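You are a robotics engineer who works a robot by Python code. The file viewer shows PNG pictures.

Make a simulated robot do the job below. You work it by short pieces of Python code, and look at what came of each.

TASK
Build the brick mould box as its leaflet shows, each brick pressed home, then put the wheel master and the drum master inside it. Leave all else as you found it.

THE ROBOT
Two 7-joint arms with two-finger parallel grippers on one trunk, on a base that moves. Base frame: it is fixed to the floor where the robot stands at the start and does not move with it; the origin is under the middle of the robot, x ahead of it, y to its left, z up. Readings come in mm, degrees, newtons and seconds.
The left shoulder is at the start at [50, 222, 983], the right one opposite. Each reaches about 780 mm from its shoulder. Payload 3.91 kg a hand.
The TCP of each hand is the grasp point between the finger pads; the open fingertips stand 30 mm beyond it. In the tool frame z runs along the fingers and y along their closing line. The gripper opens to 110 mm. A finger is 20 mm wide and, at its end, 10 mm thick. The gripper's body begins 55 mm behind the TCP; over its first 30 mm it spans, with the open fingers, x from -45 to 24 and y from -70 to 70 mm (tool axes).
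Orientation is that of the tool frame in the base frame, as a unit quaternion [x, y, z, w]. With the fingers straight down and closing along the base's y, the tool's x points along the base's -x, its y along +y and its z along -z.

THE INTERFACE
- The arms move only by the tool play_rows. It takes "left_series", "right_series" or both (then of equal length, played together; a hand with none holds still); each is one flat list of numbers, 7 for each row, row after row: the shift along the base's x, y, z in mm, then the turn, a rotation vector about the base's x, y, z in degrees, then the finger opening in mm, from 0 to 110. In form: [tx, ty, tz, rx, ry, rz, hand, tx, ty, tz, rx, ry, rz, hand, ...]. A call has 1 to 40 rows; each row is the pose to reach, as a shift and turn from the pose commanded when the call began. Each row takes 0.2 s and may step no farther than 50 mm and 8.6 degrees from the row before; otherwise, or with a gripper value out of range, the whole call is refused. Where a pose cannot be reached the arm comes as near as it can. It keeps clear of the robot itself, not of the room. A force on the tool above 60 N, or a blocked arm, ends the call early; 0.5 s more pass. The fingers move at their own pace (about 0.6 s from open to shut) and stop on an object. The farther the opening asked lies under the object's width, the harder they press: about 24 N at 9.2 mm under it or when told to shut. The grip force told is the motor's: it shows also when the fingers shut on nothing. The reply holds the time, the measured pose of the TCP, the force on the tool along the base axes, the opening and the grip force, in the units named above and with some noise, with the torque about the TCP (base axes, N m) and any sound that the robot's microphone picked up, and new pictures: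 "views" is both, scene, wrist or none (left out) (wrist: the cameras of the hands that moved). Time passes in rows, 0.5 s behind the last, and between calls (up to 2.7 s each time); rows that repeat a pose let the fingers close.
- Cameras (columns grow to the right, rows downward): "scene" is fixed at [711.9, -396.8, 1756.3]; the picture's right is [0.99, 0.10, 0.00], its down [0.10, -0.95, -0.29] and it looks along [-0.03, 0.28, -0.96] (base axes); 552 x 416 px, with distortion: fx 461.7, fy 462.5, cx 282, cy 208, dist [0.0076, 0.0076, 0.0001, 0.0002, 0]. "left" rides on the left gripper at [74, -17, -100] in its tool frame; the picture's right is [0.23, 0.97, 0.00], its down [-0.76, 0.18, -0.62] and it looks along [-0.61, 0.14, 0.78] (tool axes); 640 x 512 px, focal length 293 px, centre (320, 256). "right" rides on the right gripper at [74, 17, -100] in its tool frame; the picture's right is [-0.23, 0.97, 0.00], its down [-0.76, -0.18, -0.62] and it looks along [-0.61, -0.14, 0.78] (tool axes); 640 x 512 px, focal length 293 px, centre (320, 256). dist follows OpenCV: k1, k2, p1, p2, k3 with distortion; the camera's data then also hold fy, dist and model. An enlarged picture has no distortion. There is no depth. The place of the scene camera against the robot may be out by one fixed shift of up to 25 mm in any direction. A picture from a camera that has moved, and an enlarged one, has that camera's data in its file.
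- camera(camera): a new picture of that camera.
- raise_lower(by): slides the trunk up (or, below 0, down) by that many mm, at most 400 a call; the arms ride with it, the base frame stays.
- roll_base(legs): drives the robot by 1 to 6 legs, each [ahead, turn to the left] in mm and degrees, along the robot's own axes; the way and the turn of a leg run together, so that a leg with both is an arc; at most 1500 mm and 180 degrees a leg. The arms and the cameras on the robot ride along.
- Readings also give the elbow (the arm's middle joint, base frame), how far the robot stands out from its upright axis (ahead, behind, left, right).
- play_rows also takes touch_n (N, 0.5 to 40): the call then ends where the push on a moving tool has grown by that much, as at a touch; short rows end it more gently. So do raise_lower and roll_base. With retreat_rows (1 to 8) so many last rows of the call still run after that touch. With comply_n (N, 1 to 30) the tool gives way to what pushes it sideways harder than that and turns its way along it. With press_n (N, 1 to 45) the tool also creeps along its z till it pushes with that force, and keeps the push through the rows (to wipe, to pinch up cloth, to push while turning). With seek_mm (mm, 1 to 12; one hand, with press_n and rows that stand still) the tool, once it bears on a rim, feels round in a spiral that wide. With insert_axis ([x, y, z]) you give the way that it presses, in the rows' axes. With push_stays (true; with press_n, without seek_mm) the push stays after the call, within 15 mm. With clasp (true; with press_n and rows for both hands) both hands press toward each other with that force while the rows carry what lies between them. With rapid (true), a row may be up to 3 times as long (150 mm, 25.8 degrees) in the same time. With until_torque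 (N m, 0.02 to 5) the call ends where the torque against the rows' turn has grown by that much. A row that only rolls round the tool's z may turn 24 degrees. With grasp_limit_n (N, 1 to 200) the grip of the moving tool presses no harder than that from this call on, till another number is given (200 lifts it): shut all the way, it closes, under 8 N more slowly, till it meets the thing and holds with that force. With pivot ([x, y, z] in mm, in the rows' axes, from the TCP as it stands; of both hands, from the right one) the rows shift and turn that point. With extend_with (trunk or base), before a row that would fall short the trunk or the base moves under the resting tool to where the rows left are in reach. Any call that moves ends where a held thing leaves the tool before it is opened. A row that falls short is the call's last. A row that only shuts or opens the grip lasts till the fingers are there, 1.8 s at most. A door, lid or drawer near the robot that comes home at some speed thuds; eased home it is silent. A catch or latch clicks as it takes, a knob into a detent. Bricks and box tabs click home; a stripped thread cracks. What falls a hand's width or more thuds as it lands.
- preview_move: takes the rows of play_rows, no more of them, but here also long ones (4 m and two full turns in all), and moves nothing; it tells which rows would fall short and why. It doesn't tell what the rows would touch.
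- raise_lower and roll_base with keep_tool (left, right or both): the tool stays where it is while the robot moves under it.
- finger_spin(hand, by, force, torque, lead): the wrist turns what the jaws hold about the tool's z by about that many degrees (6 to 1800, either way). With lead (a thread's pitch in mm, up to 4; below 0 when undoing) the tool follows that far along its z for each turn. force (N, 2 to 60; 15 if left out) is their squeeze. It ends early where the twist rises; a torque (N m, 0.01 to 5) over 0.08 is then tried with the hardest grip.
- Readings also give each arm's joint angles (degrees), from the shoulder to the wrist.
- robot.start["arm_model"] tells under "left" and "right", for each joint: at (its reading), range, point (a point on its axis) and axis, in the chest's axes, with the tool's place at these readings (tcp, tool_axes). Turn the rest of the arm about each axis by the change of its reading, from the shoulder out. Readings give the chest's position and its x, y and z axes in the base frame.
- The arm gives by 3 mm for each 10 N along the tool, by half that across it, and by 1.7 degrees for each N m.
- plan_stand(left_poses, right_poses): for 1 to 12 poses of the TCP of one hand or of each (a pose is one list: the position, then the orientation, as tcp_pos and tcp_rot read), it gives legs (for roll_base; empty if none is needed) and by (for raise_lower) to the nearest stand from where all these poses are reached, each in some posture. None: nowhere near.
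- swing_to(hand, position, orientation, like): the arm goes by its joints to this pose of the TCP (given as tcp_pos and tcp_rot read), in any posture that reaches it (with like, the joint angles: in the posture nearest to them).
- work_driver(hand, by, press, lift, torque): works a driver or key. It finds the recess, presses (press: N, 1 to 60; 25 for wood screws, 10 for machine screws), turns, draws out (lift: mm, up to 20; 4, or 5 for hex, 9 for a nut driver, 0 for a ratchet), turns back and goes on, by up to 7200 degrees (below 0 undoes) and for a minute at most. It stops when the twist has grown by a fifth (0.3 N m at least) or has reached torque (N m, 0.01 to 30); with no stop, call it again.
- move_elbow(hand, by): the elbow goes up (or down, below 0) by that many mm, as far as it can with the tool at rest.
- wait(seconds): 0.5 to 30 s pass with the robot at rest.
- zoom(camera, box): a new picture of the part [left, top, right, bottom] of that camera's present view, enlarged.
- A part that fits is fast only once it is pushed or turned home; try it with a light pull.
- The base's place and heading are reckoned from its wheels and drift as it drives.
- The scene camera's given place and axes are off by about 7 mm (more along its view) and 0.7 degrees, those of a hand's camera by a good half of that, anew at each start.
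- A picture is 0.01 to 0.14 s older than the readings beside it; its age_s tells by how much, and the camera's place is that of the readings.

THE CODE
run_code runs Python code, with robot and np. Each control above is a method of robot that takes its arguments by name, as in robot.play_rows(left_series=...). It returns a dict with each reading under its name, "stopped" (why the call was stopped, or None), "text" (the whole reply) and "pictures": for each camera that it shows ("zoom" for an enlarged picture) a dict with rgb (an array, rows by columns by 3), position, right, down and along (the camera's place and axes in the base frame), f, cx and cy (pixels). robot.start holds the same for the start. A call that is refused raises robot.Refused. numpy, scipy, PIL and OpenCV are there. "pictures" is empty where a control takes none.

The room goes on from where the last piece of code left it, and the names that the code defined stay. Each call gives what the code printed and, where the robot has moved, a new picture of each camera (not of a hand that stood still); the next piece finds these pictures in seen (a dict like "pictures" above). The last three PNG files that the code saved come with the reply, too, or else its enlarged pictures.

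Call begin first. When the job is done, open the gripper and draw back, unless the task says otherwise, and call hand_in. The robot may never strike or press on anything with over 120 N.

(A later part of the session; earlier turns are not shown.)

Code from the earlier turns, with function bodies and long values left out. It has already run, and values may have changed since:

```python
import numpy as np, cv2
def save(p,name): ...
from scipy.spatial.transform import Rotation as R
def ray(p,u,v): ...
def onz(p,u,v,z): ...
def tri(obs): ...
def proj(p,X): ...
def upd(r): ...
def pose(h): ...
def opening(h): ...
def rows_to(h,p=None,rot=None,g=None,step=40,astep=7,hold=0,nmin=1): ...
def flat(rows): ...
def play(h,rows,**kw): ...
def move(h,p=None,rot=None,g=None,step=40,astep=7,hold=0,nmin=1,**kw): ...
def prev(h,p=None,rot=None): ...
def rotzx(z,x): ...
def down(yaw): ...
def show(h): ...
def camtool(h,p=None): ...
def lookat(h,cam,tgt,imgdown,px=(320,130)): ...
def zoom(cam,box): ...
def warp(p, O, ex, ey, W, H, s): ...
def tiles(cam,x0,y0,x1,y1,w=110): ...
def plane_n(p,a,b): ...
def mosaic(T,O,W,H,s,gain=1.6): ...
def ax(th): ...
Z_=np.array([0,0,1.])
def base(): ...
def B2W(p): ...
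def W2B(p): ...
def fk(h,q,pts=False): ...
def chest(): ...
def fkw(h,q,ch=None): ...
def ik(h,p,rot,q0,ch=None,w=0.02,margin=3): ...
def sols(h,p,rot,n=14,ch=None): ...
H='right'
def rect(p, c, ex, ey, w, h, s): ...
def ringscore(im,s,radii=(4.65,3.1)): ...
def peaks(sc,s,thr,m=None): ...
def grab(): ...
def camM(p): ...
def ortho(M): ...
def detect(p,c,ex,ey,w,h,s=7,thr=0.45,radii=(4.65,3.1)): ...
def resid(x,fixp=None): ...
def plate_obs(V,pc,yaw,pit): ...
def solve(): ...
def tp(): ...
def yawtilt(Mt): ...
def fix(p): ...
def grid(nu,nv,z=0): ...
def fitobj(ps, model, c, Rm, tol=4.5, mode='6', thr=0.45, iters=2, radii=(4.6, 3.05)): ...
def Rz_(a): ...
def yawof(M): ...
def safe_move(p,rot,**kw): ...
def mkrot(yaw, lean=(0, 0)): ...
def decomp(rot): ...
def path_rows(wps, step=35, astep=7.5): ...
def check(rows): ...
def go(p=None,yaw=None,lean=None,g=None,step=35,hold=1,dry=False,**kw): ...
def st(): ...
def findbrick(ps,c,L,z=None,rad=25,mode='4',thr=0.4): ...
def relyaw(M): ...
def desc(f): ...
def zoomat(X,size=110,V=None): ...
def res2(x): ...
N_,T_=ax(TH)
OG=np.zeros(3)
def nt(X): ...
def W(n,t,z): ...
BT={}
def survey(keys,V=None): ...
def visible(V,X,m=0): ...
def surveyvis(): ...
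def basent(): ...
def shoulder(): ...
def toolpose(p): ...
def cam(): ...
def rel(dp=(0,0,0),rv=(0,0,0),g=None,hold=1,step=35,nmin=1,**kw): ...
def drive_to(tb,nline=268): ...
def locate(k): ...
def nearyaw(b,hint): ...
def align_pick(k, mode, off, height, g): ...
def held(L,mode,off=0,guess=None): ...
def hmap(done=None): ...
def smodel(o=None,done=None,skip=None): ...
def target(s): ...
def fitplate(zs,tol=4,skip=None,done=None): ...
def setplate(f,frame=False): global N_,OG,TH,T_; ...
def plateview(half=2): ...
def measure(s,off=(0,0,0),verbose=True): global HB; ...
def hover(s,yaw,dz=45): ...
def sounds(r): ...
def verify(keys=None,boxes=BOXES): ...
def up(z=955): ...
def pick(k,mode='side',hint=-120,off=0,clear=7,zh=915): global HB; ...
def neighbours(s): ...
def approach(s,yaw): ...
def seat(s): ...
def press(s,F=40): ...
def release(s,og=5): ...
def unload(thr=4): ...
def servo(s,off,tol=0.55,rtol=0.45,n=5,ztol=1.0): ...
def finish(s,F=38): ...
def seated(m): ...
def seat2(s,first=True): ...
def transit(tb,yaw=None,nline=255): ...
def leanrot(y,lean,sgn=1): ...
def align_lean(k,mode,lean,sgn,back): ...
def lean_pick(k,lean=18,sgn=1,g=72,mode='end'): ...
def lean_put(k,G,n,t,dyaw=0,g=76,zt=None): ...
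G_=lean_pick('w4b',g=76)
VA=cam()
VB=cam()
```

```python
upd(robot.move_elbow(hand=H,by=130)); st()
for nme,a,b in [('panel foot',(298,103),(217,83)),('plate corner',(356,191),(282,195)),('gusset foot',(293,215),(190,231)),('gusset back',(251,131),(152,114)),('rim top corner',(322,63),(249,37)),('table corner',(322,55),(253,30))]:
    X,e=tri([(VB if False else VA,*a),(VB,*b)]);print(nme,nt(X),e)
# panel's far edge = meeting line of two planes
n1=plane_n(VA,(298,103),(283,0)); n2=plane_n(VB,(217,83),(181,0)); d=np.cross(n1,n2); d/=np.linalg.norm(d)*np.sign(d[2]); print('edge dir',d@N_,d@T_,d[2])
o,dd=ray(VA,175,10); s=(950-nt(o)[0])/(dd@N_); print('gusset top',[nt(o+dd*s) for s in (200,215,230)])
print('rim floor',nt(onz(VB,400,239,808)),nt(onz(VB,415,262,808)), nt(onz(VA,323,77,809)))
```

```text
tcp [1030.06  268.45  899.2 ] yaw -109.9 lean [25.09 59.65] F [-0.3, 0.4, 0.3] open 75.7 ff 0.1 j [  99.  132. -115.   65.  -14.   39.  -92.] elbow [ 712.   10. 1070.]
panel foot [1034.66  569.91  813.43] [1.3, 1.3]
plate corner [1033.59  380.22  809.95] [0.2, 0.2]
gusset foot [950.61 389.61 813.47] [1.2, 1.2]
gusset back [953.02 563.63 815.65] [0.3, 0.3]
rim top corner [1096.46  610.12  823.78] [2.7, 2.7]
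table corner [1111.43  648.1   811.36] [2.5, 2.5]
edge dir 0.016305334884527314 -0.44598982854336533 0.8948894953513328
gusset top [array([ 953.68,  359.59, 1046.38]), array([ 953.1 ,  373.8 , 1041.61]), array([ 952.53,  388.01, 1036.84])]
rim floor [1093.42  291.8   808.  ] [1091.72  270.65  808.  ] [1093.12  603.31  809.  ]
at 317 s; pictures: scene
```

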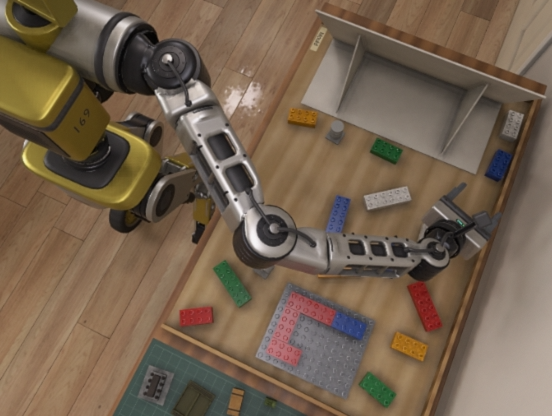

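```python
zc=fix(zoom(H,[170,0,290,96])); save(zc,'a.png')
def hl(p,uv):
    o,d=ray(p,*uv); return nt(o)[:2],np.array([d@N_,d@T_])/np.hypot(d@N_,d@T_)
print(hl(VA,(287,8)),hl(VA,(301,62)),hl(VB,(230,2)),hl(VB,(240,30)))
def boxpts(x0,x1,y0,y1,z0,z1,s=8):
    g=[np.linspace(a,b,int((b-a)/s)+2) for a,b in((x0,x1),(y0,y1),(z0,z1))]
    return np.stack(np.meshgrid(*g),-1).reshape(-1,3)
wr=boxpts(-55,55,-55,55,-250,-130); wr=wr[np.hypot(wr[:,0],wr[:,1])<56]
HAND=dict(body=boxpts(-45,24,-70,70,-85,-55),back=boxpts(-48,40,-66,66,-130,-85),cam=boxpts(35,98,-6,40,-135,-85),wrist=wr)
def clearance(P,rot):
    out={}
    for k,pts in HAND.items():
        X=P+rot.apply(pts); n=(X-OG)@N_;t=(X-OG)@T_;z=X[:,2]
        s=-(t-570)*0.446+(z-813)*0.895; w=(t-570)*0.895+(z-813)*0.446
        dp=np.sqrt(np.maximum(n-1039,0)**2+np.maximum(615-n,0)**2+np.maximum(s-300,0)**2+np.maximum(np.maximum(-w,w-5),0)**2)
        fr=((390+(z-813)*0.4256)-t)*0.92
        dg=np.minimum(*[np.sqrt(np.maximum(np.abs(n-g)-3,0)**2+np.maximum(fr,0)**2+np.maximum(w,0)**2) for g in(951,695)])
        out[k]=dict(panel=round(dp.min()),gusset=round(dg.min()),nmax=round(n.max()),zmin=round(z.min()))
    return out
def dragpose(n,t,z,lean,az,roll=0):
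    l=lean*np.array([np.cos(np.radians(az)),np.sin(np.radians(az))]); y=az-180+roll
    rot=mkrot(y,l); return W(n,t,z)-rot.apply([-10,0,30]),y,l,rot
for tt in (417,508):
  for lean,az in ((55,66),(62,66),(62,70),(66,68)):
    P,y,l,rot=dragpose(1067,tt,831,lean,az); print(tt,lean,az,nt(P),clearance(P,rot))
```

```text
(array([961.33, 170.12]), array([0.24, 0.97])) (array([961.33, 170.12]), array([0.23, 0.97])) (array([1018.95,  208.79]), array([0.17, 0.99])) (array([1018.95,  208.79]), array([0.17, 0.99]))
417 55 66 [1059.34  399.79  856.4 ] {'body': {'panel': 110, 'gusset': 39, 'nmax': 1111, 'zmin': 851}, 'back': {'panel': 111, 'gusset': 60, 'nmax': 1101, 'zmin': 866}, 'cam': {'panel': 85, 'gusset': 111, 'nmax': 1090, 'zmin': 934}, 'wrist': {'panel': 138, 'gusset': 106, 'nmax': 1068, 'zmin': 886}}
417 62 66 [1058.14  397.09  853.91] {'body': {'panel': 121, 'gusset': 38, 'nmax': 1107, 'zmin': 840}, 'back': {'panel': 125, 'gusset': 65, 'nmax': 1096, 'zmin': 851}, 'cam': {'panel': 102, 'gusset': 113, 'nmax': 1083, 'zmin': 925}, 'wrist': {'panel': 158, 'gusset': 109, 'nmax': 1063, 'zmin': 866}}
417 62 70 [1059.55  396.52  853.91] {'body': {'panel': 126, 'gusset': 46, 'nmax': 1113, 'zmin': 840}, 'back': {'panel': 131, 'gusset': 72, 'nmax': 1102, 'zmin': 851}, 'cam': {'panel': 103, 'gusset': 118, 'nmax': 1087, 'zmin': 925}, 'wrist': {'panel': 161, 'gusset': 116, 'nmax': 1073, 'zmin': 866}}
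417 66 68 [1058.26  395.36  852.34] {'body': {'panel': 129, 'gusset': 40, 'nmax': 1108, 'zmin': 834}, 'back': {'panel': 136, 'gusset': 67, 'nmax': 1096, 'zmin': 843}, 'cam': {'panel': 113, 'gusset': 116, 'nmax': 1081, 'zmin': 919}, 'wrist': {'panel': 170, 'gusset': 114, 'nmax': 1066, 'zmin': 855}}
508 55 66 [1059.34  490.79  856.4 ] {'body': {'panel': 29, 'gusset': 3, 'nmax': 1111, 'zmin': 851}, 'back': {'panel': 29, 'gusset': 1, 'nmax': 1101, 'zmin': 866}, 'cam': {'panel': 9, 'gusset': 73, 'nmax': 1090, 'zmin': 934}, 'wrist': {'panel': 57, 'gusset': 25, 'nmax': 1068, 'zmin': 886}}
508 62 66 [1058.14  488.09  853.91] {'body': {'panel': 39, 'gusset': 1, 'nmax': 1107, 'zmin': 840}, 'back': {'panel': 43, 'gusset': 0, 'nmax': 1096, 'zmin': 851}, 'cam': {'panel': 20, 'gusset': 70, 'nmax': 1083, 'zmin': 925}, 'wrist': {'panel': 76, 'gusset': 27, 'nmax': 1063, 'zmin': 866}}
508 62 70 [1059.55  487.52  853.91] {'body': {'panel': 45, 'gusset': 7, 'nmax': 1113, 'zmin': 840}, 'back': {'panel': 49, 'gusset': 6, 'nmax': 1102, 'zmin': 851}, 'cam': {'panel': 22, 'gusset': 77, 'nmax': 1087, 'zmin': 925}, 'wrist': {'panel': 79, 'gusset': 35, 'nmax': 1073, 'zmin': 866}}
508 66 68 [1058.26  486.36  852.34] {'body': {'panel': 48, 'gusset': 3, 'nmax': 1108, 'zmin': 834}, 'back': {'panel': 54, 'gusset': 2, 'nmax': 1096, 'zmin': 843}, 'cam': {'panel': 31, 'gusset': 72, 'nmax': 1081, 'zmin': 919}, 'wrist': {'panel': 89, 'gusset': 31, 'nmax': 1066, 'zmin': 855}}
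at 317 s; pictures: a.png
```

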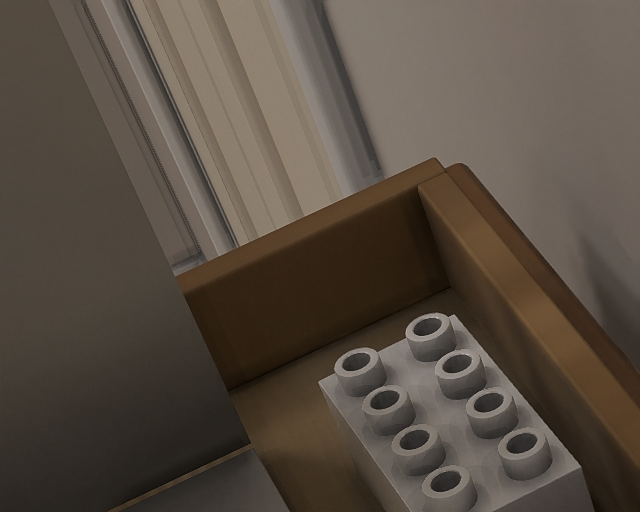

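```python
go(W(940,170,960),-108,(18,55),g=0)
drive_to(205,256)
upd(robot.raise_lower(by=-50)); st(); print(shoulder())
P,y,l,rot=dragpose(1064,330,880,58,72); go(P,y,l); st()
for k in ('b4a','w4a'): locate(k)
```

```text
base (array([256.3 , 202.57]), np.float64(85.90418976481072)) None shoulder [ 478.67  235.09 1102.89]
tcp [943.94 181.35 910.4 ] yaw -112.4 lean [22.28 53.82] F [-0.7, 0.5, -0.8] open 0.1 ff 18.6 j [  59.  147. -115.   87.   22.   49. -112.] elbow [ 641.   17. 1170.]
[ 478.26  235.58 1054.6 ]
tcp [1059.12  311.97  904.1 ] yaw -108.0 lean [17.64 55.24] F [-0.5, -0.5, -0.9] open 0.1 ff 18.7 j [  56.  117. -105.   55.   21.   53.  -99.] elbow [ 746.  119. 1118.]
b4a [1069.46  417.12  831.43] yaw 85.2 n=8 rms 0.01 bad 0
w4a [1067.81  520.04  831.58] yaw -88.6 n=8 rms 0.02 bad 0
at 324 s; pictures: scene, right, left, 735_zoom.png, 737_zoom.png
```

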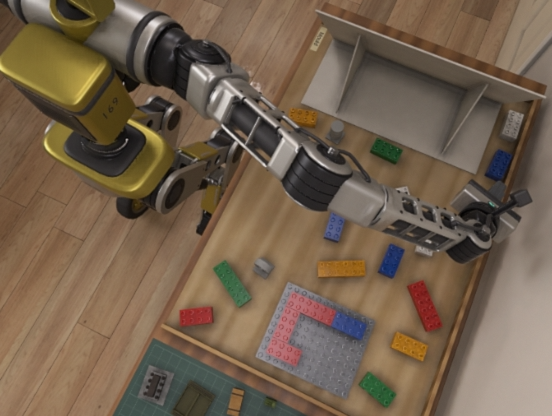

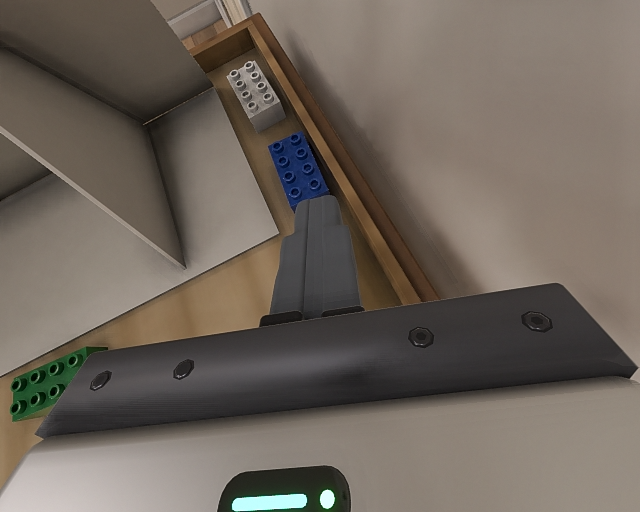

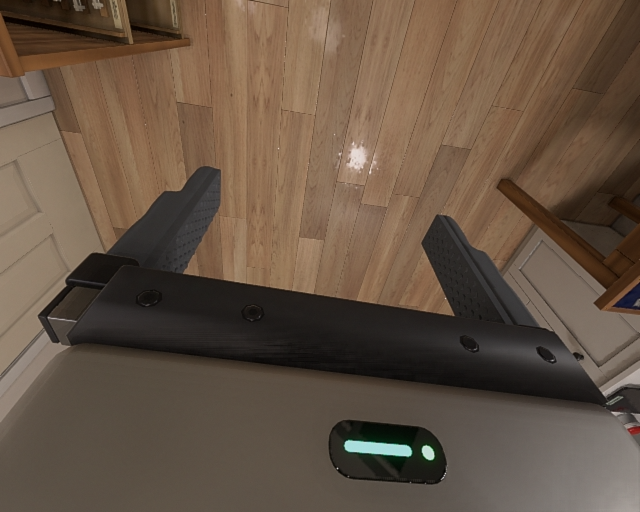

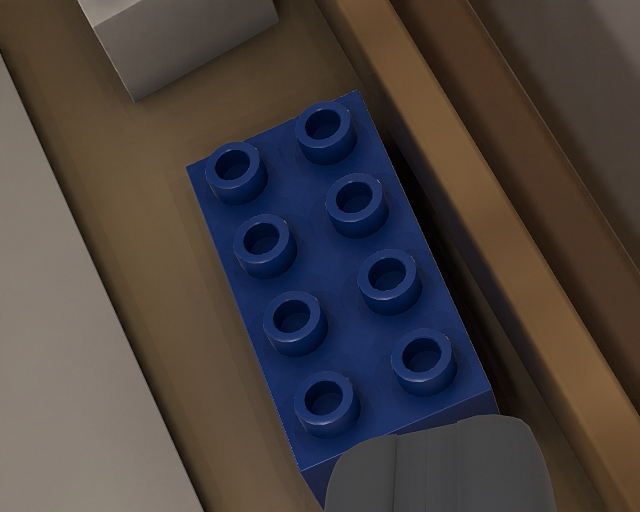

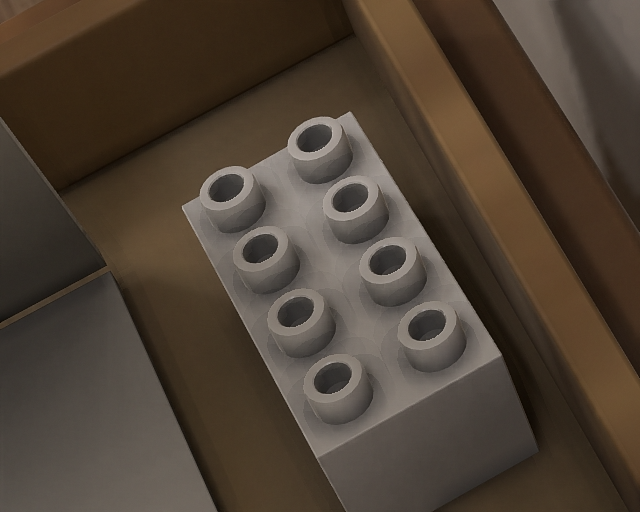

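```python
P,y,l,rot=dragpose(1067,417,846,58,72); go(P,y,l,step=20,touch_n=4); st()
r=rel([0,0,-20],nmin=10,touch_n=2.5); st(); save(zoom(H,[240,130,400,258]),'a.png')
def drag(d,F=3.5,per=4):
    d=d[0]*N_+d[1]*T_; n=int(np.ceil(np.linalg.norm(d)/per))
    rows=[[0,0,0,0,0,0,0]]*2+[list(d*i/n)+[0,0,0,0] for i in range(1,n+1)]
    r=play(H,rows+[rows[-1]],press_n=F,insert_axis=[0,0,-1]); print(sounds(r)); st()
drag((0,-25)); save(zoom(H,[240,130,400,258]),'b.png')
```

```text
tcp [1059.25  397.9   870.1 ] yaw -107.7 lean [17.75 55.21] F [0.4, -0.6, 0.3] open 0.1 ff 18.5 j [  54.  108. -100.   55.   19.   42.  -97.] elbow [ 762.  155. 1095.]
STOPPED stopped in row 10 (right hand): the force on the tool changed by as much as was asked; the commanded pose now lies on the row's line, as far along as the tool got
tcp [1060.72  396.21  855.5 ] yaw -107.8 lean [17.98 55.21] F [-0.2, -0.5, 0.4] open 0.1 ff 18.8 j [  56.  106. -104.   54.   22.   43. -100.] elbow [ 768.  159. 1085.]
["right joints allow a turn about the tool's z of: [290.0, -100.0]", 'stops so far: 2']
tcp [1059.74  370.8   854.8 ] yaw -107.7 lean [17.73 55.41] F [-0.9, 1.2, 3.0] open 0.1 ff 18.8 j [  58.  108. -108.   54.   25.   46. -103.] elbow [ 763.  150. 1086.]
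at 333 s; pictures: scene, right, a.png, b.png
```

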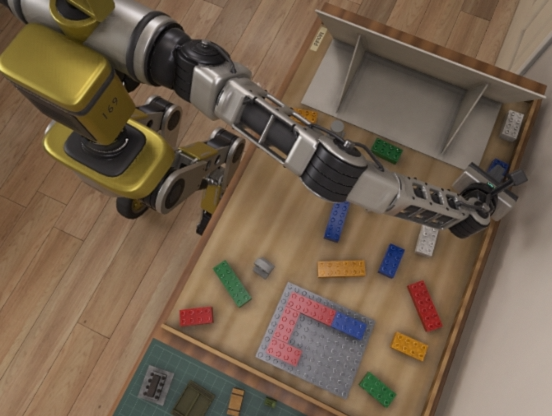

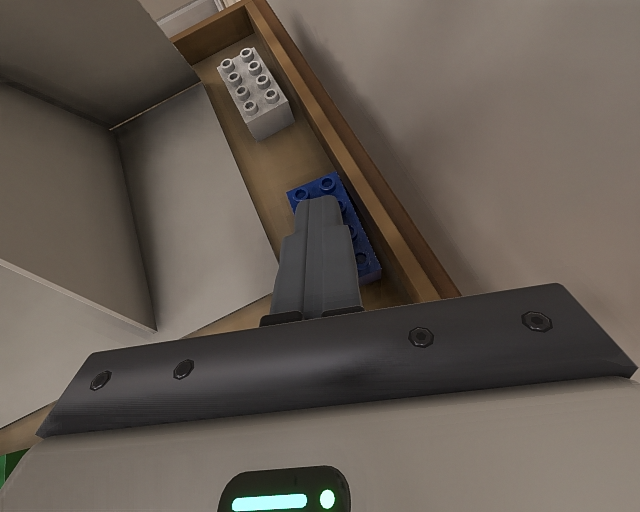

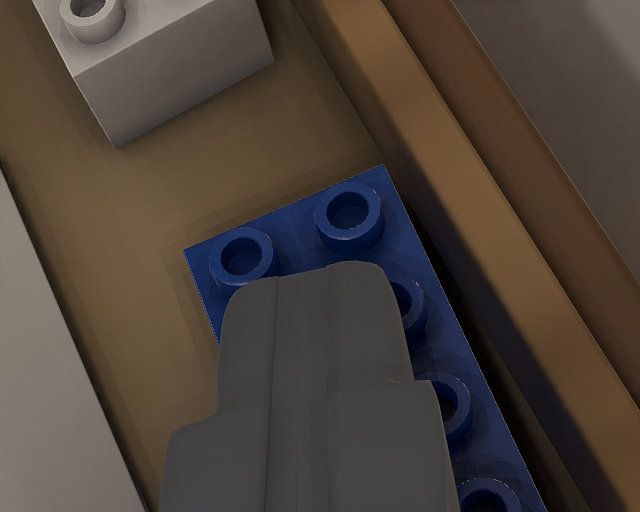

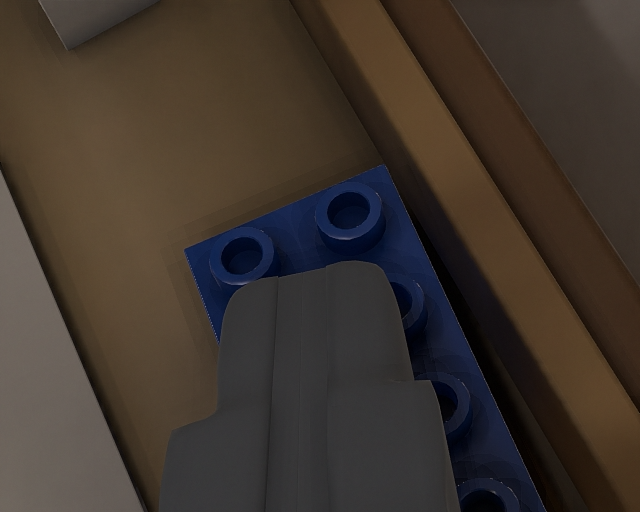

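```python
drag((-4,-70),per=6); drag((-12,-112),per=6)
rel([0,0,35],nmin=3); BT['b4a']['p']=np.array([1053,210,832.])
P,y,l,rot=dragpose(1064,400,855,60,75); go(P,y,l); st(); locate('w4a')
for zz_ in (846,831):
    P,y,l,rot=dragpose(1066,512,zz_,60,75); print(clearance(P,rot))
P,y,l,rot=dragpose(1066,460,846,60,75); go(P,y,l,step=10,touch_n=3); st(); locate('w4a')
```

```text
["right joints allow a turn about the tool's z of: [290.0, -90.0]", 'stops so far: 2']
tcp [1057.38  301.63  856.6 ] yaw -107.8 lean [18.05 55.33] F [1.6, 0.7, 4.9] open 0.1 ff 19.0 j [  64.  113. -119.   52.   28.   53. -107.] elbow [ 752.  123. 1090.]
["right joints allow a turn about the tool's z of: [290.0, -70.0]", 'stops so far: 2']
tcp [1042.73  190.    854.4 ] yaw -107.7 lean [17.82 55.33] F [1.3, 0.9, 4.2] open 0.1 ff 18.7 j [  75.  119. -134.   42.   27.   68. -110.] elbow [ 737.   87. 1075.]
tcp [1056.77  379.73  879.2 ] yaw -105.1 lean [15.78 57.75] F [0.2, -0.2, -0.2] open 0.1 ff 19.2 j [  56.  109. -103.   54.   22.   48. -101.] elbow [ 761.  147. 1096.]
w4a [1067.28  521.25  831.14] yaw -88.5 n=8 rms 0.02 bad 0
{'body': {'panel': 38, 'gusset': 14, 'nmax': 1119, 'zmin': 858}, 'back': {'panel': 41, 'gusset': 17, 'nmax': 1110, 'zmin': 871}, 'cam': {'panel': 12, 'gusset': 85, 'nmax': 1093, 'zmin': 942}, 'wrist': {'panel': 66, 'gusset': 47, 'nmax': 1086, 'zmin': 887}}
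{'body': {'panel': 45, 'gusset': 14, 'nmax': 1119, 'zmin': 843}, 'back': {'panel': 48, 'gusset': 16, 'nmax': 1110, 'zmin': 856}, 'cam': {'panel': 17, 'gusset': 84, 'nmax': 1093, 'zmin': 927}, 'wrist': {'panel': 73, 'gusset': 43, 'nmax': 1086, 'zmin': 872}}
tcp [1061.9   440.22  870.6 ] yaw -105.0 lean [15.6  57.87] F [0.4, -0.3, -0.5] open 0.1 ff 18.7 j [ 53. 102. -96.  50.  18.  44. -96.] elbow [ 773.  180. 1080.]
w4a [1068.23  520.75  833.05] yaw -88.5 n=8 rms 0.02 bad 0
at 347 s; pictures: scene, right, 752_zoom.png, 756_zoom.png
```

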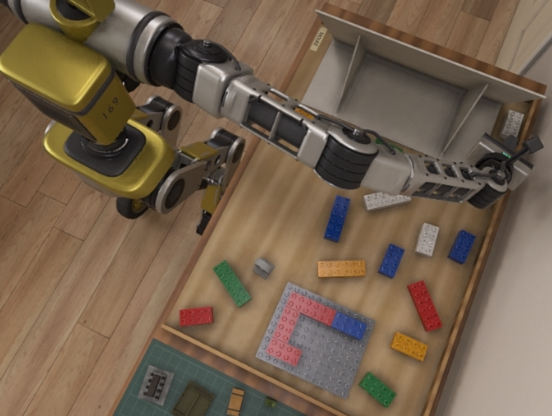

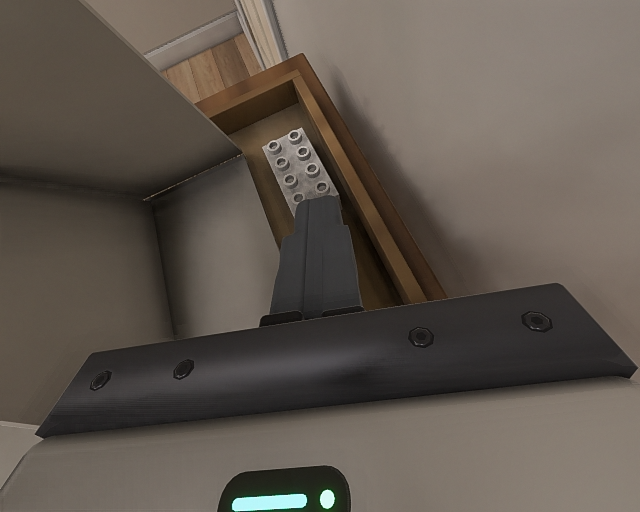

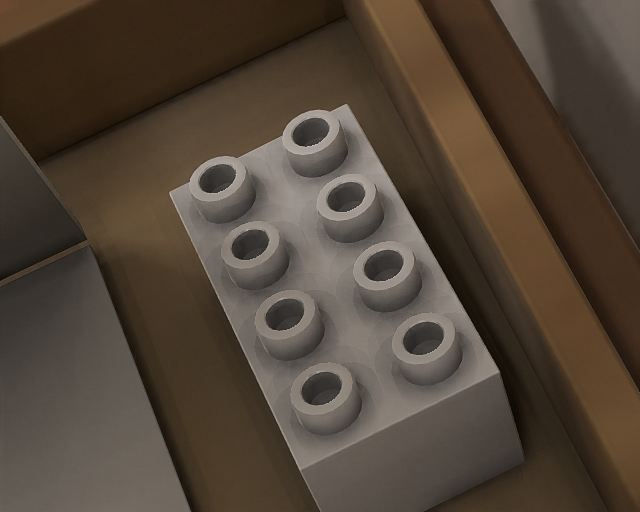

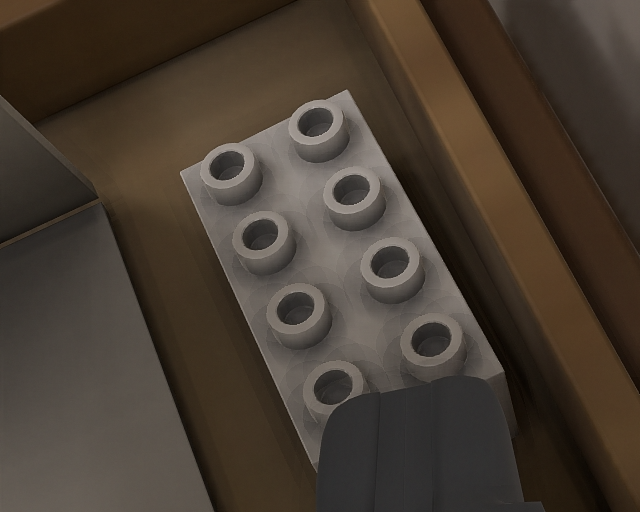

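```python
P,y,l,rot=dragpose(1065,512,842,60,75); r=go(P,y,l,step=5,touch_n=2.5); st()
if not r['stopped']:
    r=rel([0,0,-16],nmin=8,touch_n=2.5); st(); save(zoom(H,[240,130,400,258]),'a.png')
```

```text
tcp [1058.9   490.05  865.7 ] yaw -105.2 lean [15.57 58.39] F [-0.4, 0.6, 0.1] open 0.1 ff 18.8 j [ 51.  96. -88.  46.  10.  40. -90.] elbow [ 775.  206. 1061.]
STOPPED stopped in row 8 (right hand): the force on the tool changed by as much as was asked; the commanded pose now lies on the row's line, as far along as the tool got
tcp [1058.85  491.63  856.  ] yaw -105.2 lean [15.83 58.31] F [-0.1, 0.8, 0.3] open 0.1 ff 18.5 j [ 51.  95. -90.  46.  13.  40. -93.] elbow [ 777.  211. 1055.]
at 352 s; pictures: scene, right, a.png
```

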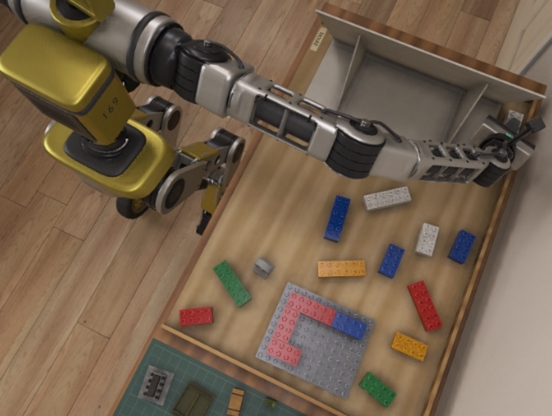

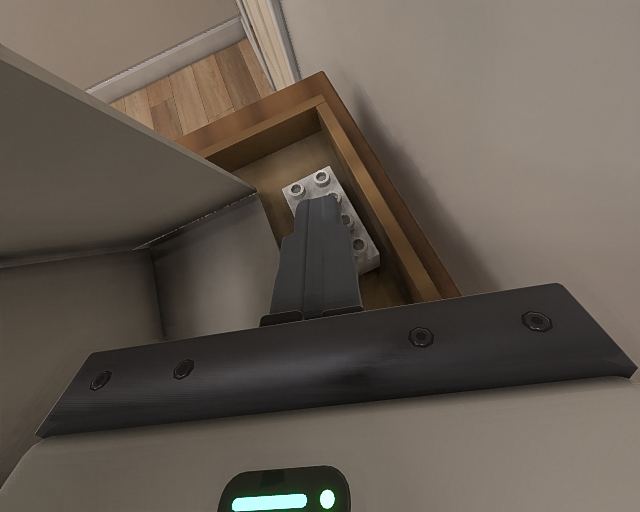

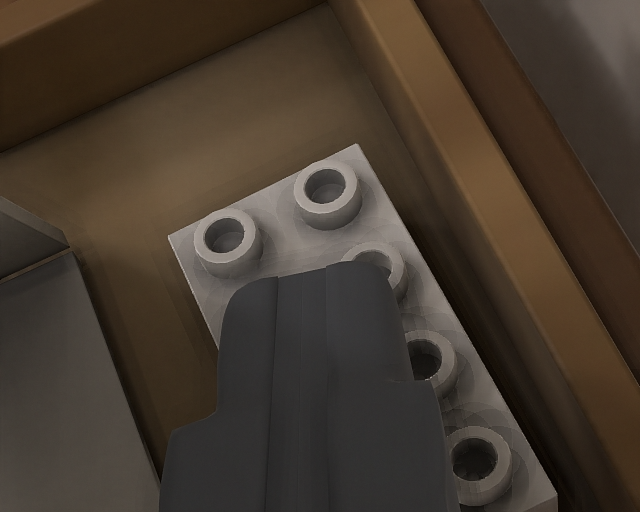

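```python
drag((0,-40),per=4); drag((0,-110),per=6); drag((-10,-58),per=6)
rel([0,0,45],nmin=3); BT['w4a']['p']=np.array([1057,312,832.])
go(W(990,220,950),-110,(20,45),g=76); st()
go(W(960,230,950),-60,(18,15)); st()
go(W(1000,260,935),0,(18,0)); st(); locate('w4a'); locate('b4a')
```

```text
["right joints allow a turn about the tool's z of: [280.0, -80.0]", 'stops so far: 2']
tcp [1058.57  451.57  852.6 ] yaw -105.3 lean [15.94 58.59] F [-0.4, 0.9, 4.2] open 0.1 ff 18.5 j [  51.   99.  -97.   48.   24.   43. -100.] elbow [ 773.  194. 1070.]
["right joints allow a turn about the tool's z of: [290.0, -70.0]", 'stops so far: 2']
tcp [1058.64  341.63  852.6 ] yaw -105.2 lean [15.63 58.52] F [0.1, 1.1, 2.7] open 0.1 ff 19.0 j [  56.  107. -116.   49.   38.   56. -111.] elbow [ 763.  154. 1086.]
["right joints allow a turn about the tool's z of: [290.0, -80.0]", 'stops so far: 2']
tcp [1048.44  282.78  852.8 ] yaw -105.4 lean [15.72 58.47] F [-0.2, 0.3, 3.0] open 0.1 ff 19.0 j [  60.  112. -126.   50.   40.   62. -114.] elbow [ 755.  130. 1090.]
tcp [991.54 218.79 949.4 ] yaw -110.0 lean [20.31 44.67] F [-0.1, -0.1, -0.2] open 76.0 ff 0.1 j [  37.  138. -106.   79.   30.   51. -108.] elbow [ 685.   91. 1218.]
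tcp [957.76 229.81 949.4 ] yaw -59.9 lean [17.88 14.89] F [0.2, -0.1, -0.2] open 76.0 ff 0.1 j [  14.  146.  -92.   93.    6.   36. -132.] elbow [ 659.  165. 1281.]
tcp [1001.66  260.77  935.5 ] yaw -0.1 lean [17.53 -0.04] F [-0.2, -0.9, 0.1] open 76.0 ff 0.1 j [  11.  135.  -77.   82.  -32.   43. -156.] elbow [ 698.  188. 1248.]
w4a [1056.79  321.38  831.69] yaw -88.3 n=8 rms 0.02 bad 0
b4a [1054.24  212.03  831.29] yaw 85.7 n=8 rms 0.02 bad 0
at 368 s; pictures: scene, right, 774_zoom.png, 776_zoom.png
```

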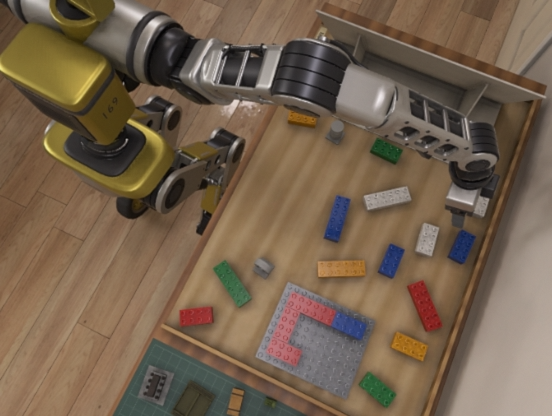

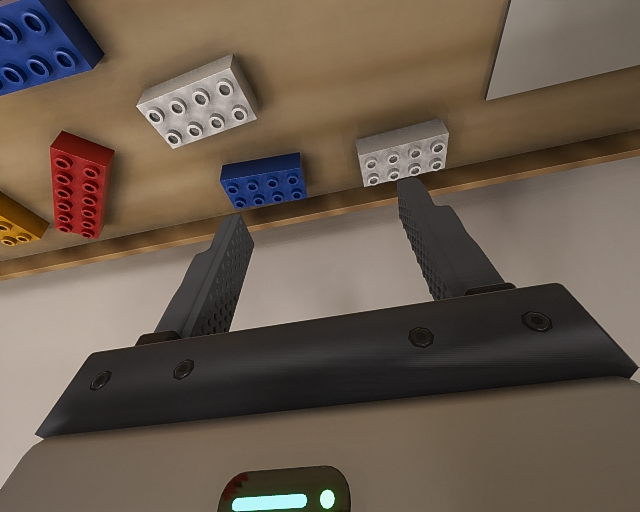

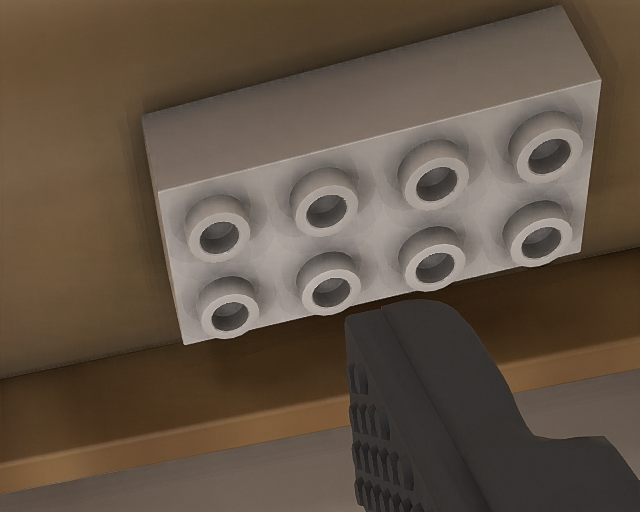

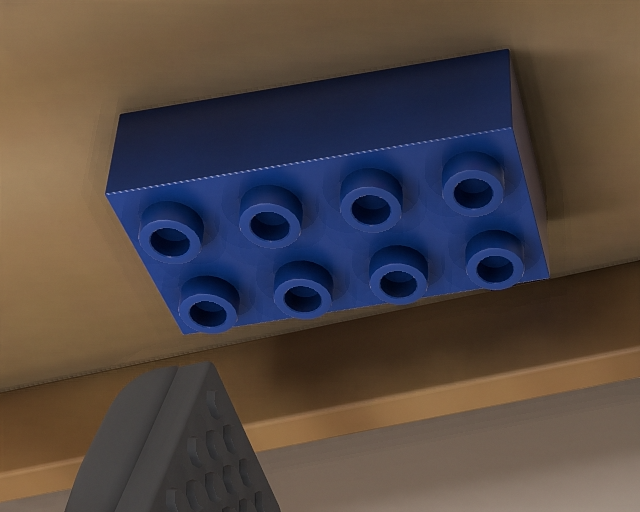

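```python
upd(robot.move_elbow(hand=H,by=-110)); st()
rot,_=leanrot(1.7,18); print(clearance(W(1049,321,844),rot),clearance(W(1049,321,890),rot),clearance(W(967,295,890),rot))
G_=lean_pick('w4a',g=78)
lean_put('w4a',G_,978,292)
go(W(1010,212,905),-4,(18,-1),g=78)
G_=lean_pick('b4a',g=78)
lean_put('b4a',G_,868,152,dyaw=4,g=72)
```

```text
tcp [1000.22  260.35  936.6 ] yaw -0.2 lean [17.83 -0.36] F [0.1, 0.6, -0.1] open 76.0 ff 0.0 j [  59.  127.  -74.   82.  -84.   71. -134.] elbow [ 719.   81. 1142.]
{'body': {'panel': 106, 'gusset': 60, 'nmax': 1077, 'zmin': 889}, 'back': {'panel': 89, 'gusset': 52, 'nmax': 1070, 'zmin': 912}, 'cam': {'panel': 123, 'gusset': 64, 'nmax': 990, 'zmin': 895}, 'wrist': {'panel': 62, 'gusset': 85, 'nmax': 1061, 'zmin': 951}} {'body': {'panel': 86, 'gusset': 72, 'nmax': 1077, 'zmin': 935}, 'back': {'panel': 69, 'gusset': 68, 'nmax': 1070, 'zmin': 958}, 'cam': {'panel': 102, 'gusset': 82, 'nmax': 990, 'zmin': 941}, 'wrist': {'panel': 62, 'gusset': 102, 'nmax': 1061, 'zmin': 997}} {'body': {'panel': 106, 'gusset': 74, 'nmax': 995, 'zmin': 935}, 'back': {'panel': 91, 'gusset': 90, 'nmax': 988, 'zmin': 958}, 'cam': {'panel': 126, 'gusset': 117, 'nmax': 908, 'zmin': 941}, 'wrist': {'panel': 88, 'gusset': 118, 'nmax': 979, 'zmin': 997}}
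w4a [1057.51  322.38  832.87] yaw -88.1 n=8 rms 0.01 bad 0
w4a [1056.26  321.54  831.05] yaw -88.2 n=8 rms 0.01 bad 0
[  0.09   0.91 -22.7 ] [ 0.01 -0.04  0.14]
w4a [1056.67  321.43  831.5 ] yaw -88.3 n=8 rms 0.02 bad 0
residual [-0.4  -0.07 -2.11] [ 0.    0.   -0.34]
tcp [1049.21  320.36  846.1 ] yaw 1.9 lean [18.17  0.62] F [-1.2, 0.2, -0.6] open 63.0 ff 23.5 j [  60.  108.  -83.   64.  -84.   61. -138.] elbow [ 765.  156. 1096.]
STOPPED stopped in row 7 (right hand): the force on the tool changed by as much as was asked; the commanded pose now lies on the row's line, as far along as the tool got
tcp [969.74 291.65 846.8 ] yaw 1.9 lean [18.17  0.62] F [-0.3, -0.6, 0.7] open 63.0 ff 24.1 j [  62.  124.  -88.   92.  -91.   58. -123.] elbow [ 727.   89. 1128.]
w4a [978.14 292.75 832.66] yaw -88.2 n=8 rms 0.01 bad 0
b4a [1054.92  213.08  832.01] yaw 85.7 n=8 rms 0.01 bad 0
b4a [1053.97  212.03  832.32] yaw 85.8 n=8 rms 0.01 bad 0
[ -0.47  -0.12 -24.14] [0.33 0.22 0.02]
b4a [1055.1   213.    832.29] yaw 85.6 n=8 rms 0.02 bad 0
residual [-0.27 -0.14  1.38] [ 0.3   0.27 -0.05]
tcp [1046.33  211.79  842.6 ] yaw -4.4 lean [18.33 -1.51] F [0.0, 0.8, 0.2] open 63.0 ff 23.9 j [  68.  120.  -95.   68.  -82.   58. -140.] elbow [ 738.   91. 1106.]
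NOT MOVED: right hand would fall short: row 5, 6 (row 5: joint 2, 7 at its end (1 is at the shoulder); short by 8.0 mm and 0.0 degrees; another posture of the arm reaches the last pose; with extend_with the robot looks for a place from which the rows are in reach)
Traceback (most recent call last):
  File "code74", line 8, in <module>
    lean_put('b4a',G_,868,152,dyaw=4,g=72)
    ~~~~~~~~^^^^^^^^^^^^^^^^^^^^^^^^^^^^^^
  File "code64", line 25, in lean_put
    go(W(n+d[0],t+d[1],z),G['yaw']+dyaw,l,hold=0); go(W(n+d[0],t+d[1],G['z']+9))
    ~~^^^^^^^^^^^^^^^^^^^^^^^^^^^^^^^^^^^^^^^^^^^
  File "code39", line 34, in go
    if not ok: print('NOT MOVED:',txt); raise RuntimeError('unreachable')
                                        ^^^^^^^^^^^^^^^^^^^^^^^^^^^^^^^^^
RuntimeError: unreachable
at 387 s; pictures: scene, right, 802_zoom.png, 805_zoom.png, 808_zoom.png
```

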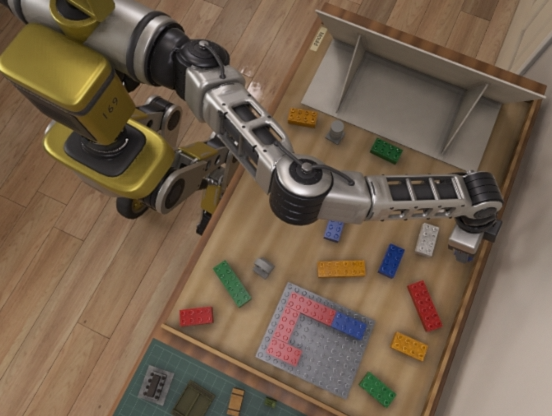

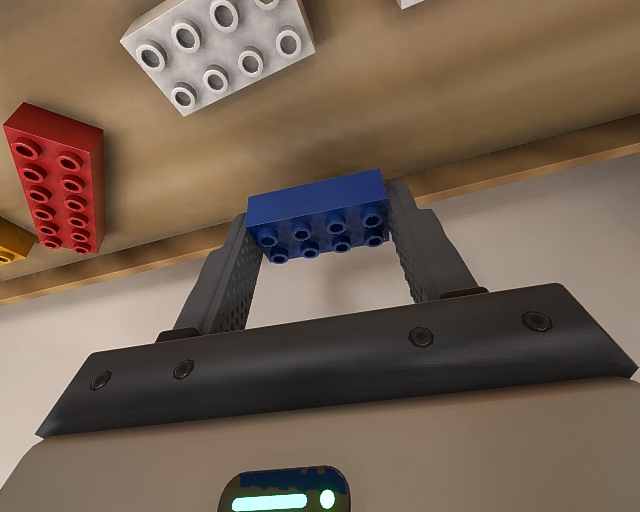

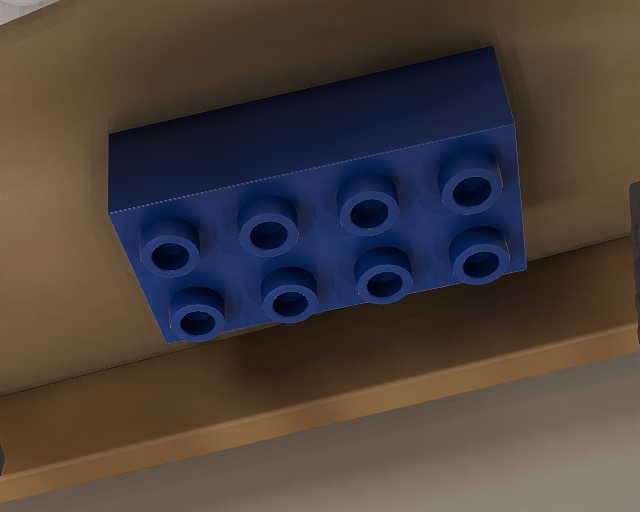

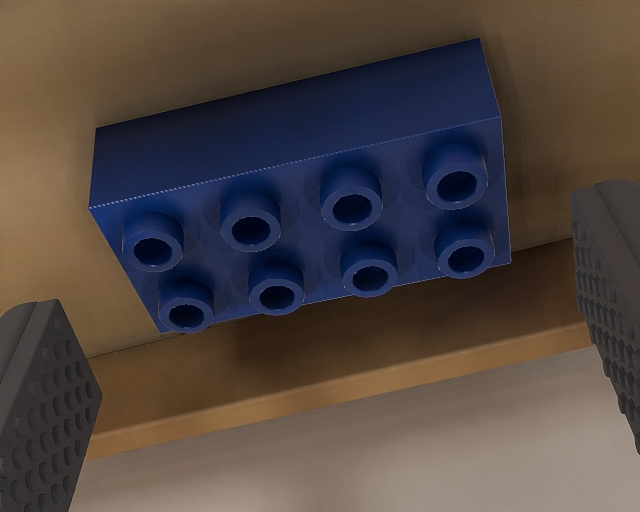

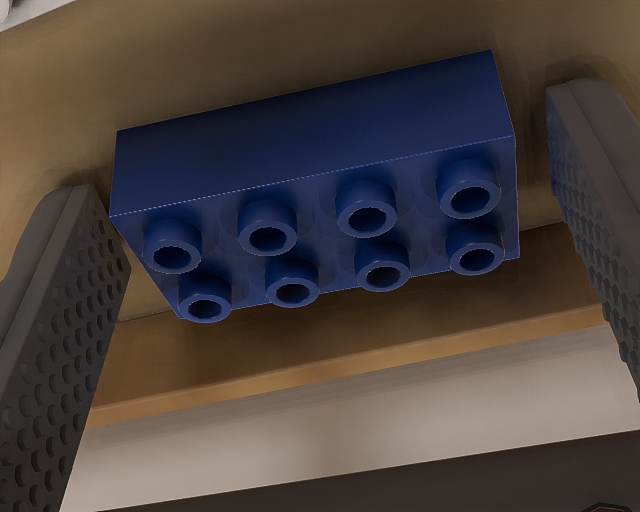

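```python
up(930); go(W(940,250,930),-4.4,(18.3,-1.5)); upd(robot.raise_lower(by=50)); st()
b,h=basent(); upd(robot.roll_base(legs=[[0,90-h]])); st()
drive_to(-200,255); st()
go(W(850,130,960),0,(18.3,0)); 
old={k:BT[k]['p'].copy() for k in BT}
for k in ('b6','b4b','y6','w6'):
    try: locate(k); print(BT[k]['p']-old[k])
    except AssertionError: pass
```

```text
tcp [941.27 252.61 979.4 ] yaw -4.2 lean [18.32 -1.38] F [-0.1, -0.3, -0.3] open 63.0 ff 23.9 j [  61.  136.  -77.  100.  -87.   69. -120.] elbow [ 689.   50. 1206.]
tcp [935.12 298.84 979.5 ] yaw -0.3 lean [18.38 -0.17] F [-0.2, 0.2, -0.6] open 63.0 ff 23.9 j [  61.  136.  -77.  100.  -87.   69. -120.] elbow [ 698.   76. 1207.]
base (array([ 254.34, -206.16]), np.float64(89.40418976481072)) None shoulder [ 476.8  -157.84 1105.18]
tcp [ 937.24 -114.89  978.6 ] yaw -1.0 lean [18.41 -0.51] F [0.5, 0.2, 0.3] open 63.0 ff 24.2 j [  61.  136.  -77.  100.  -87.   69. -120.] elbow [ 694. -334. 1209.]
b6 None
b4b [934.23 120.47 828.11] yaw 88.9 n=3 rms 0.01 bad 0
y6 [846.68  62.66 831.69] yaw 25.6 n=11 rms 0.01 bad 0
[1.11 6.31 0.04]
w6 [879.29 242.35 831.83] yaw 37.1 n=12 rms 0.01 bad 0
[3.32 5.74 1.35]
at 396 s; pictures: scene, right, left, 824_zoom.png, 826_zoom.png, 828_zoom.png
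```

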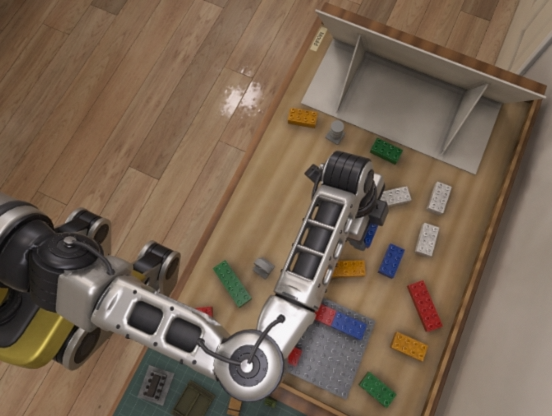

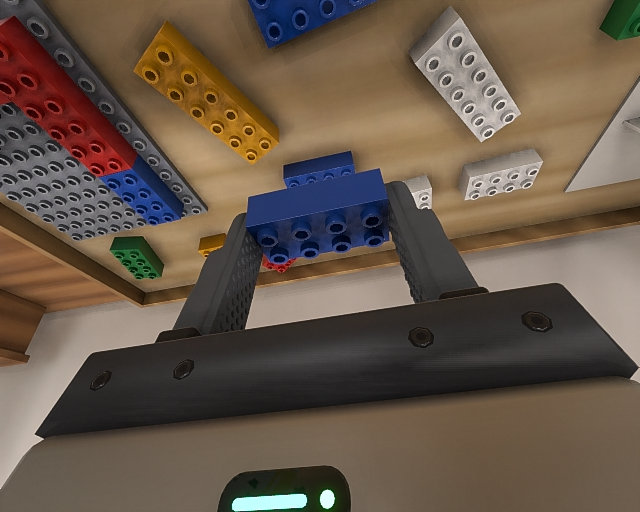

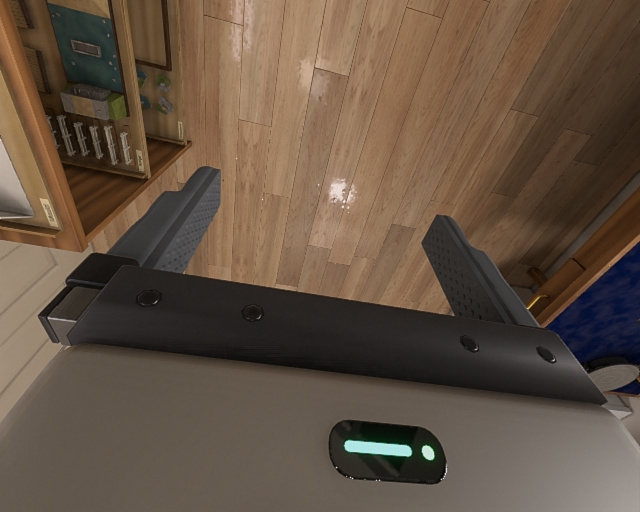

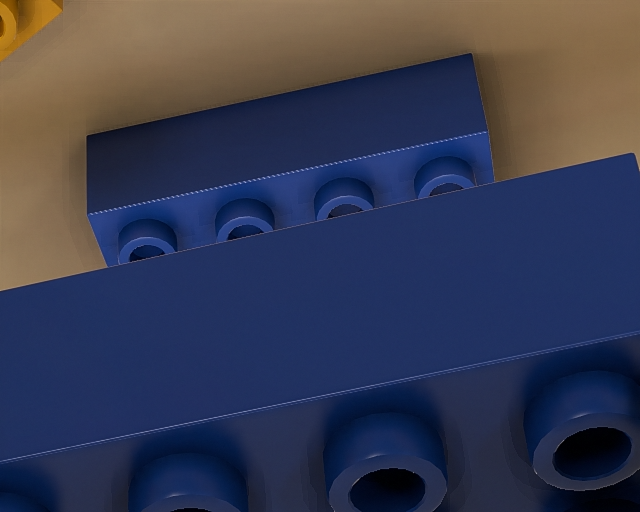

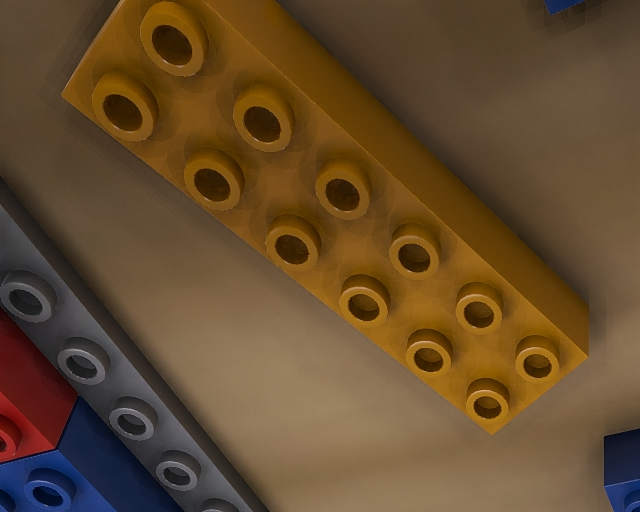

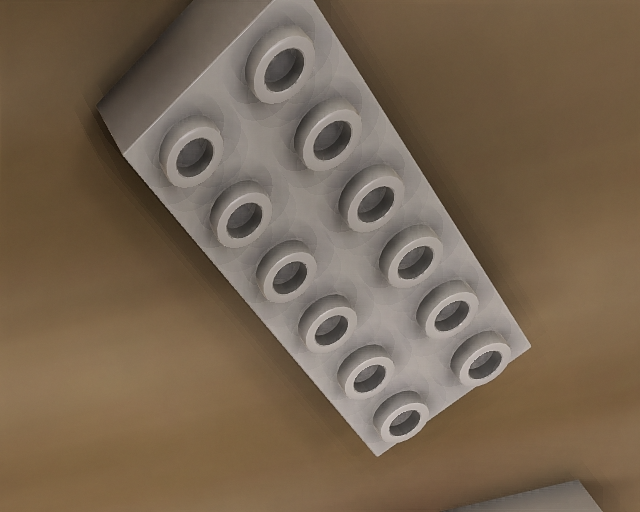

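```python
for k in ('b6','g6','r4b','y4b','r6b','g4b','y4a','g4a'): BT[k]['p']=BT[k]['p']+[1,6,0]
lean_put('b4a',G_,869,151,dyaw=4,g=70)
pick('b4b',hint=-90,clear=5); st()
```

```text
STOPPED stopped in row 7 (right hand): the force on the tool changed by as much as was asked; the commanded pose now lies on the row's line, as far along as the tool got
tcp [859.96 148.96 842.9 ] yaw -0.1 lean [18.85 -0.17] F [0.3, 0.2, 1.0] open 63.0 ff 23.7 j [  35.   87.  -47.   87. -112.   78.  -87.] elbow [ 775. -130. 1085.]
b4a [867.69 149.19 831.33] yaw 89.8 n=8 rms 0.02 bad 0
b4b [934.82 122.14 831.3 ] yaw 88.6 n=8 rms 0.02 bad 0
b4b [935.5  121.08 832.01] yaw 88.7 n=8 rms 0.02 bad 0
b4b [935.63 119.61 833.25] yaw 88.7 n=8 rms 0.02 bad 0
  residual [-0.54 -1.56  0.53] [-0.3  -0.07 -0.18]
held [ 0.   -0.22 15.5 ] [-0.12 -0.45  0.14] n 8 rms 0.02 open 30.4 ff 24.1
tcp [934.46 119.68 955.1 ] yaw -91.1 lean [-0.15  0.39] F [0.3, -0.2, -0.3] open 30.4 ff 24.2 j [  50.   82.  -31.   56. -105.  103.  -30.] elbow [ 768. -111. 1087.]
at 414 s; pictures: scene, right, 848_zoom.png, 852_zoom.png, 857_zoom.png
```

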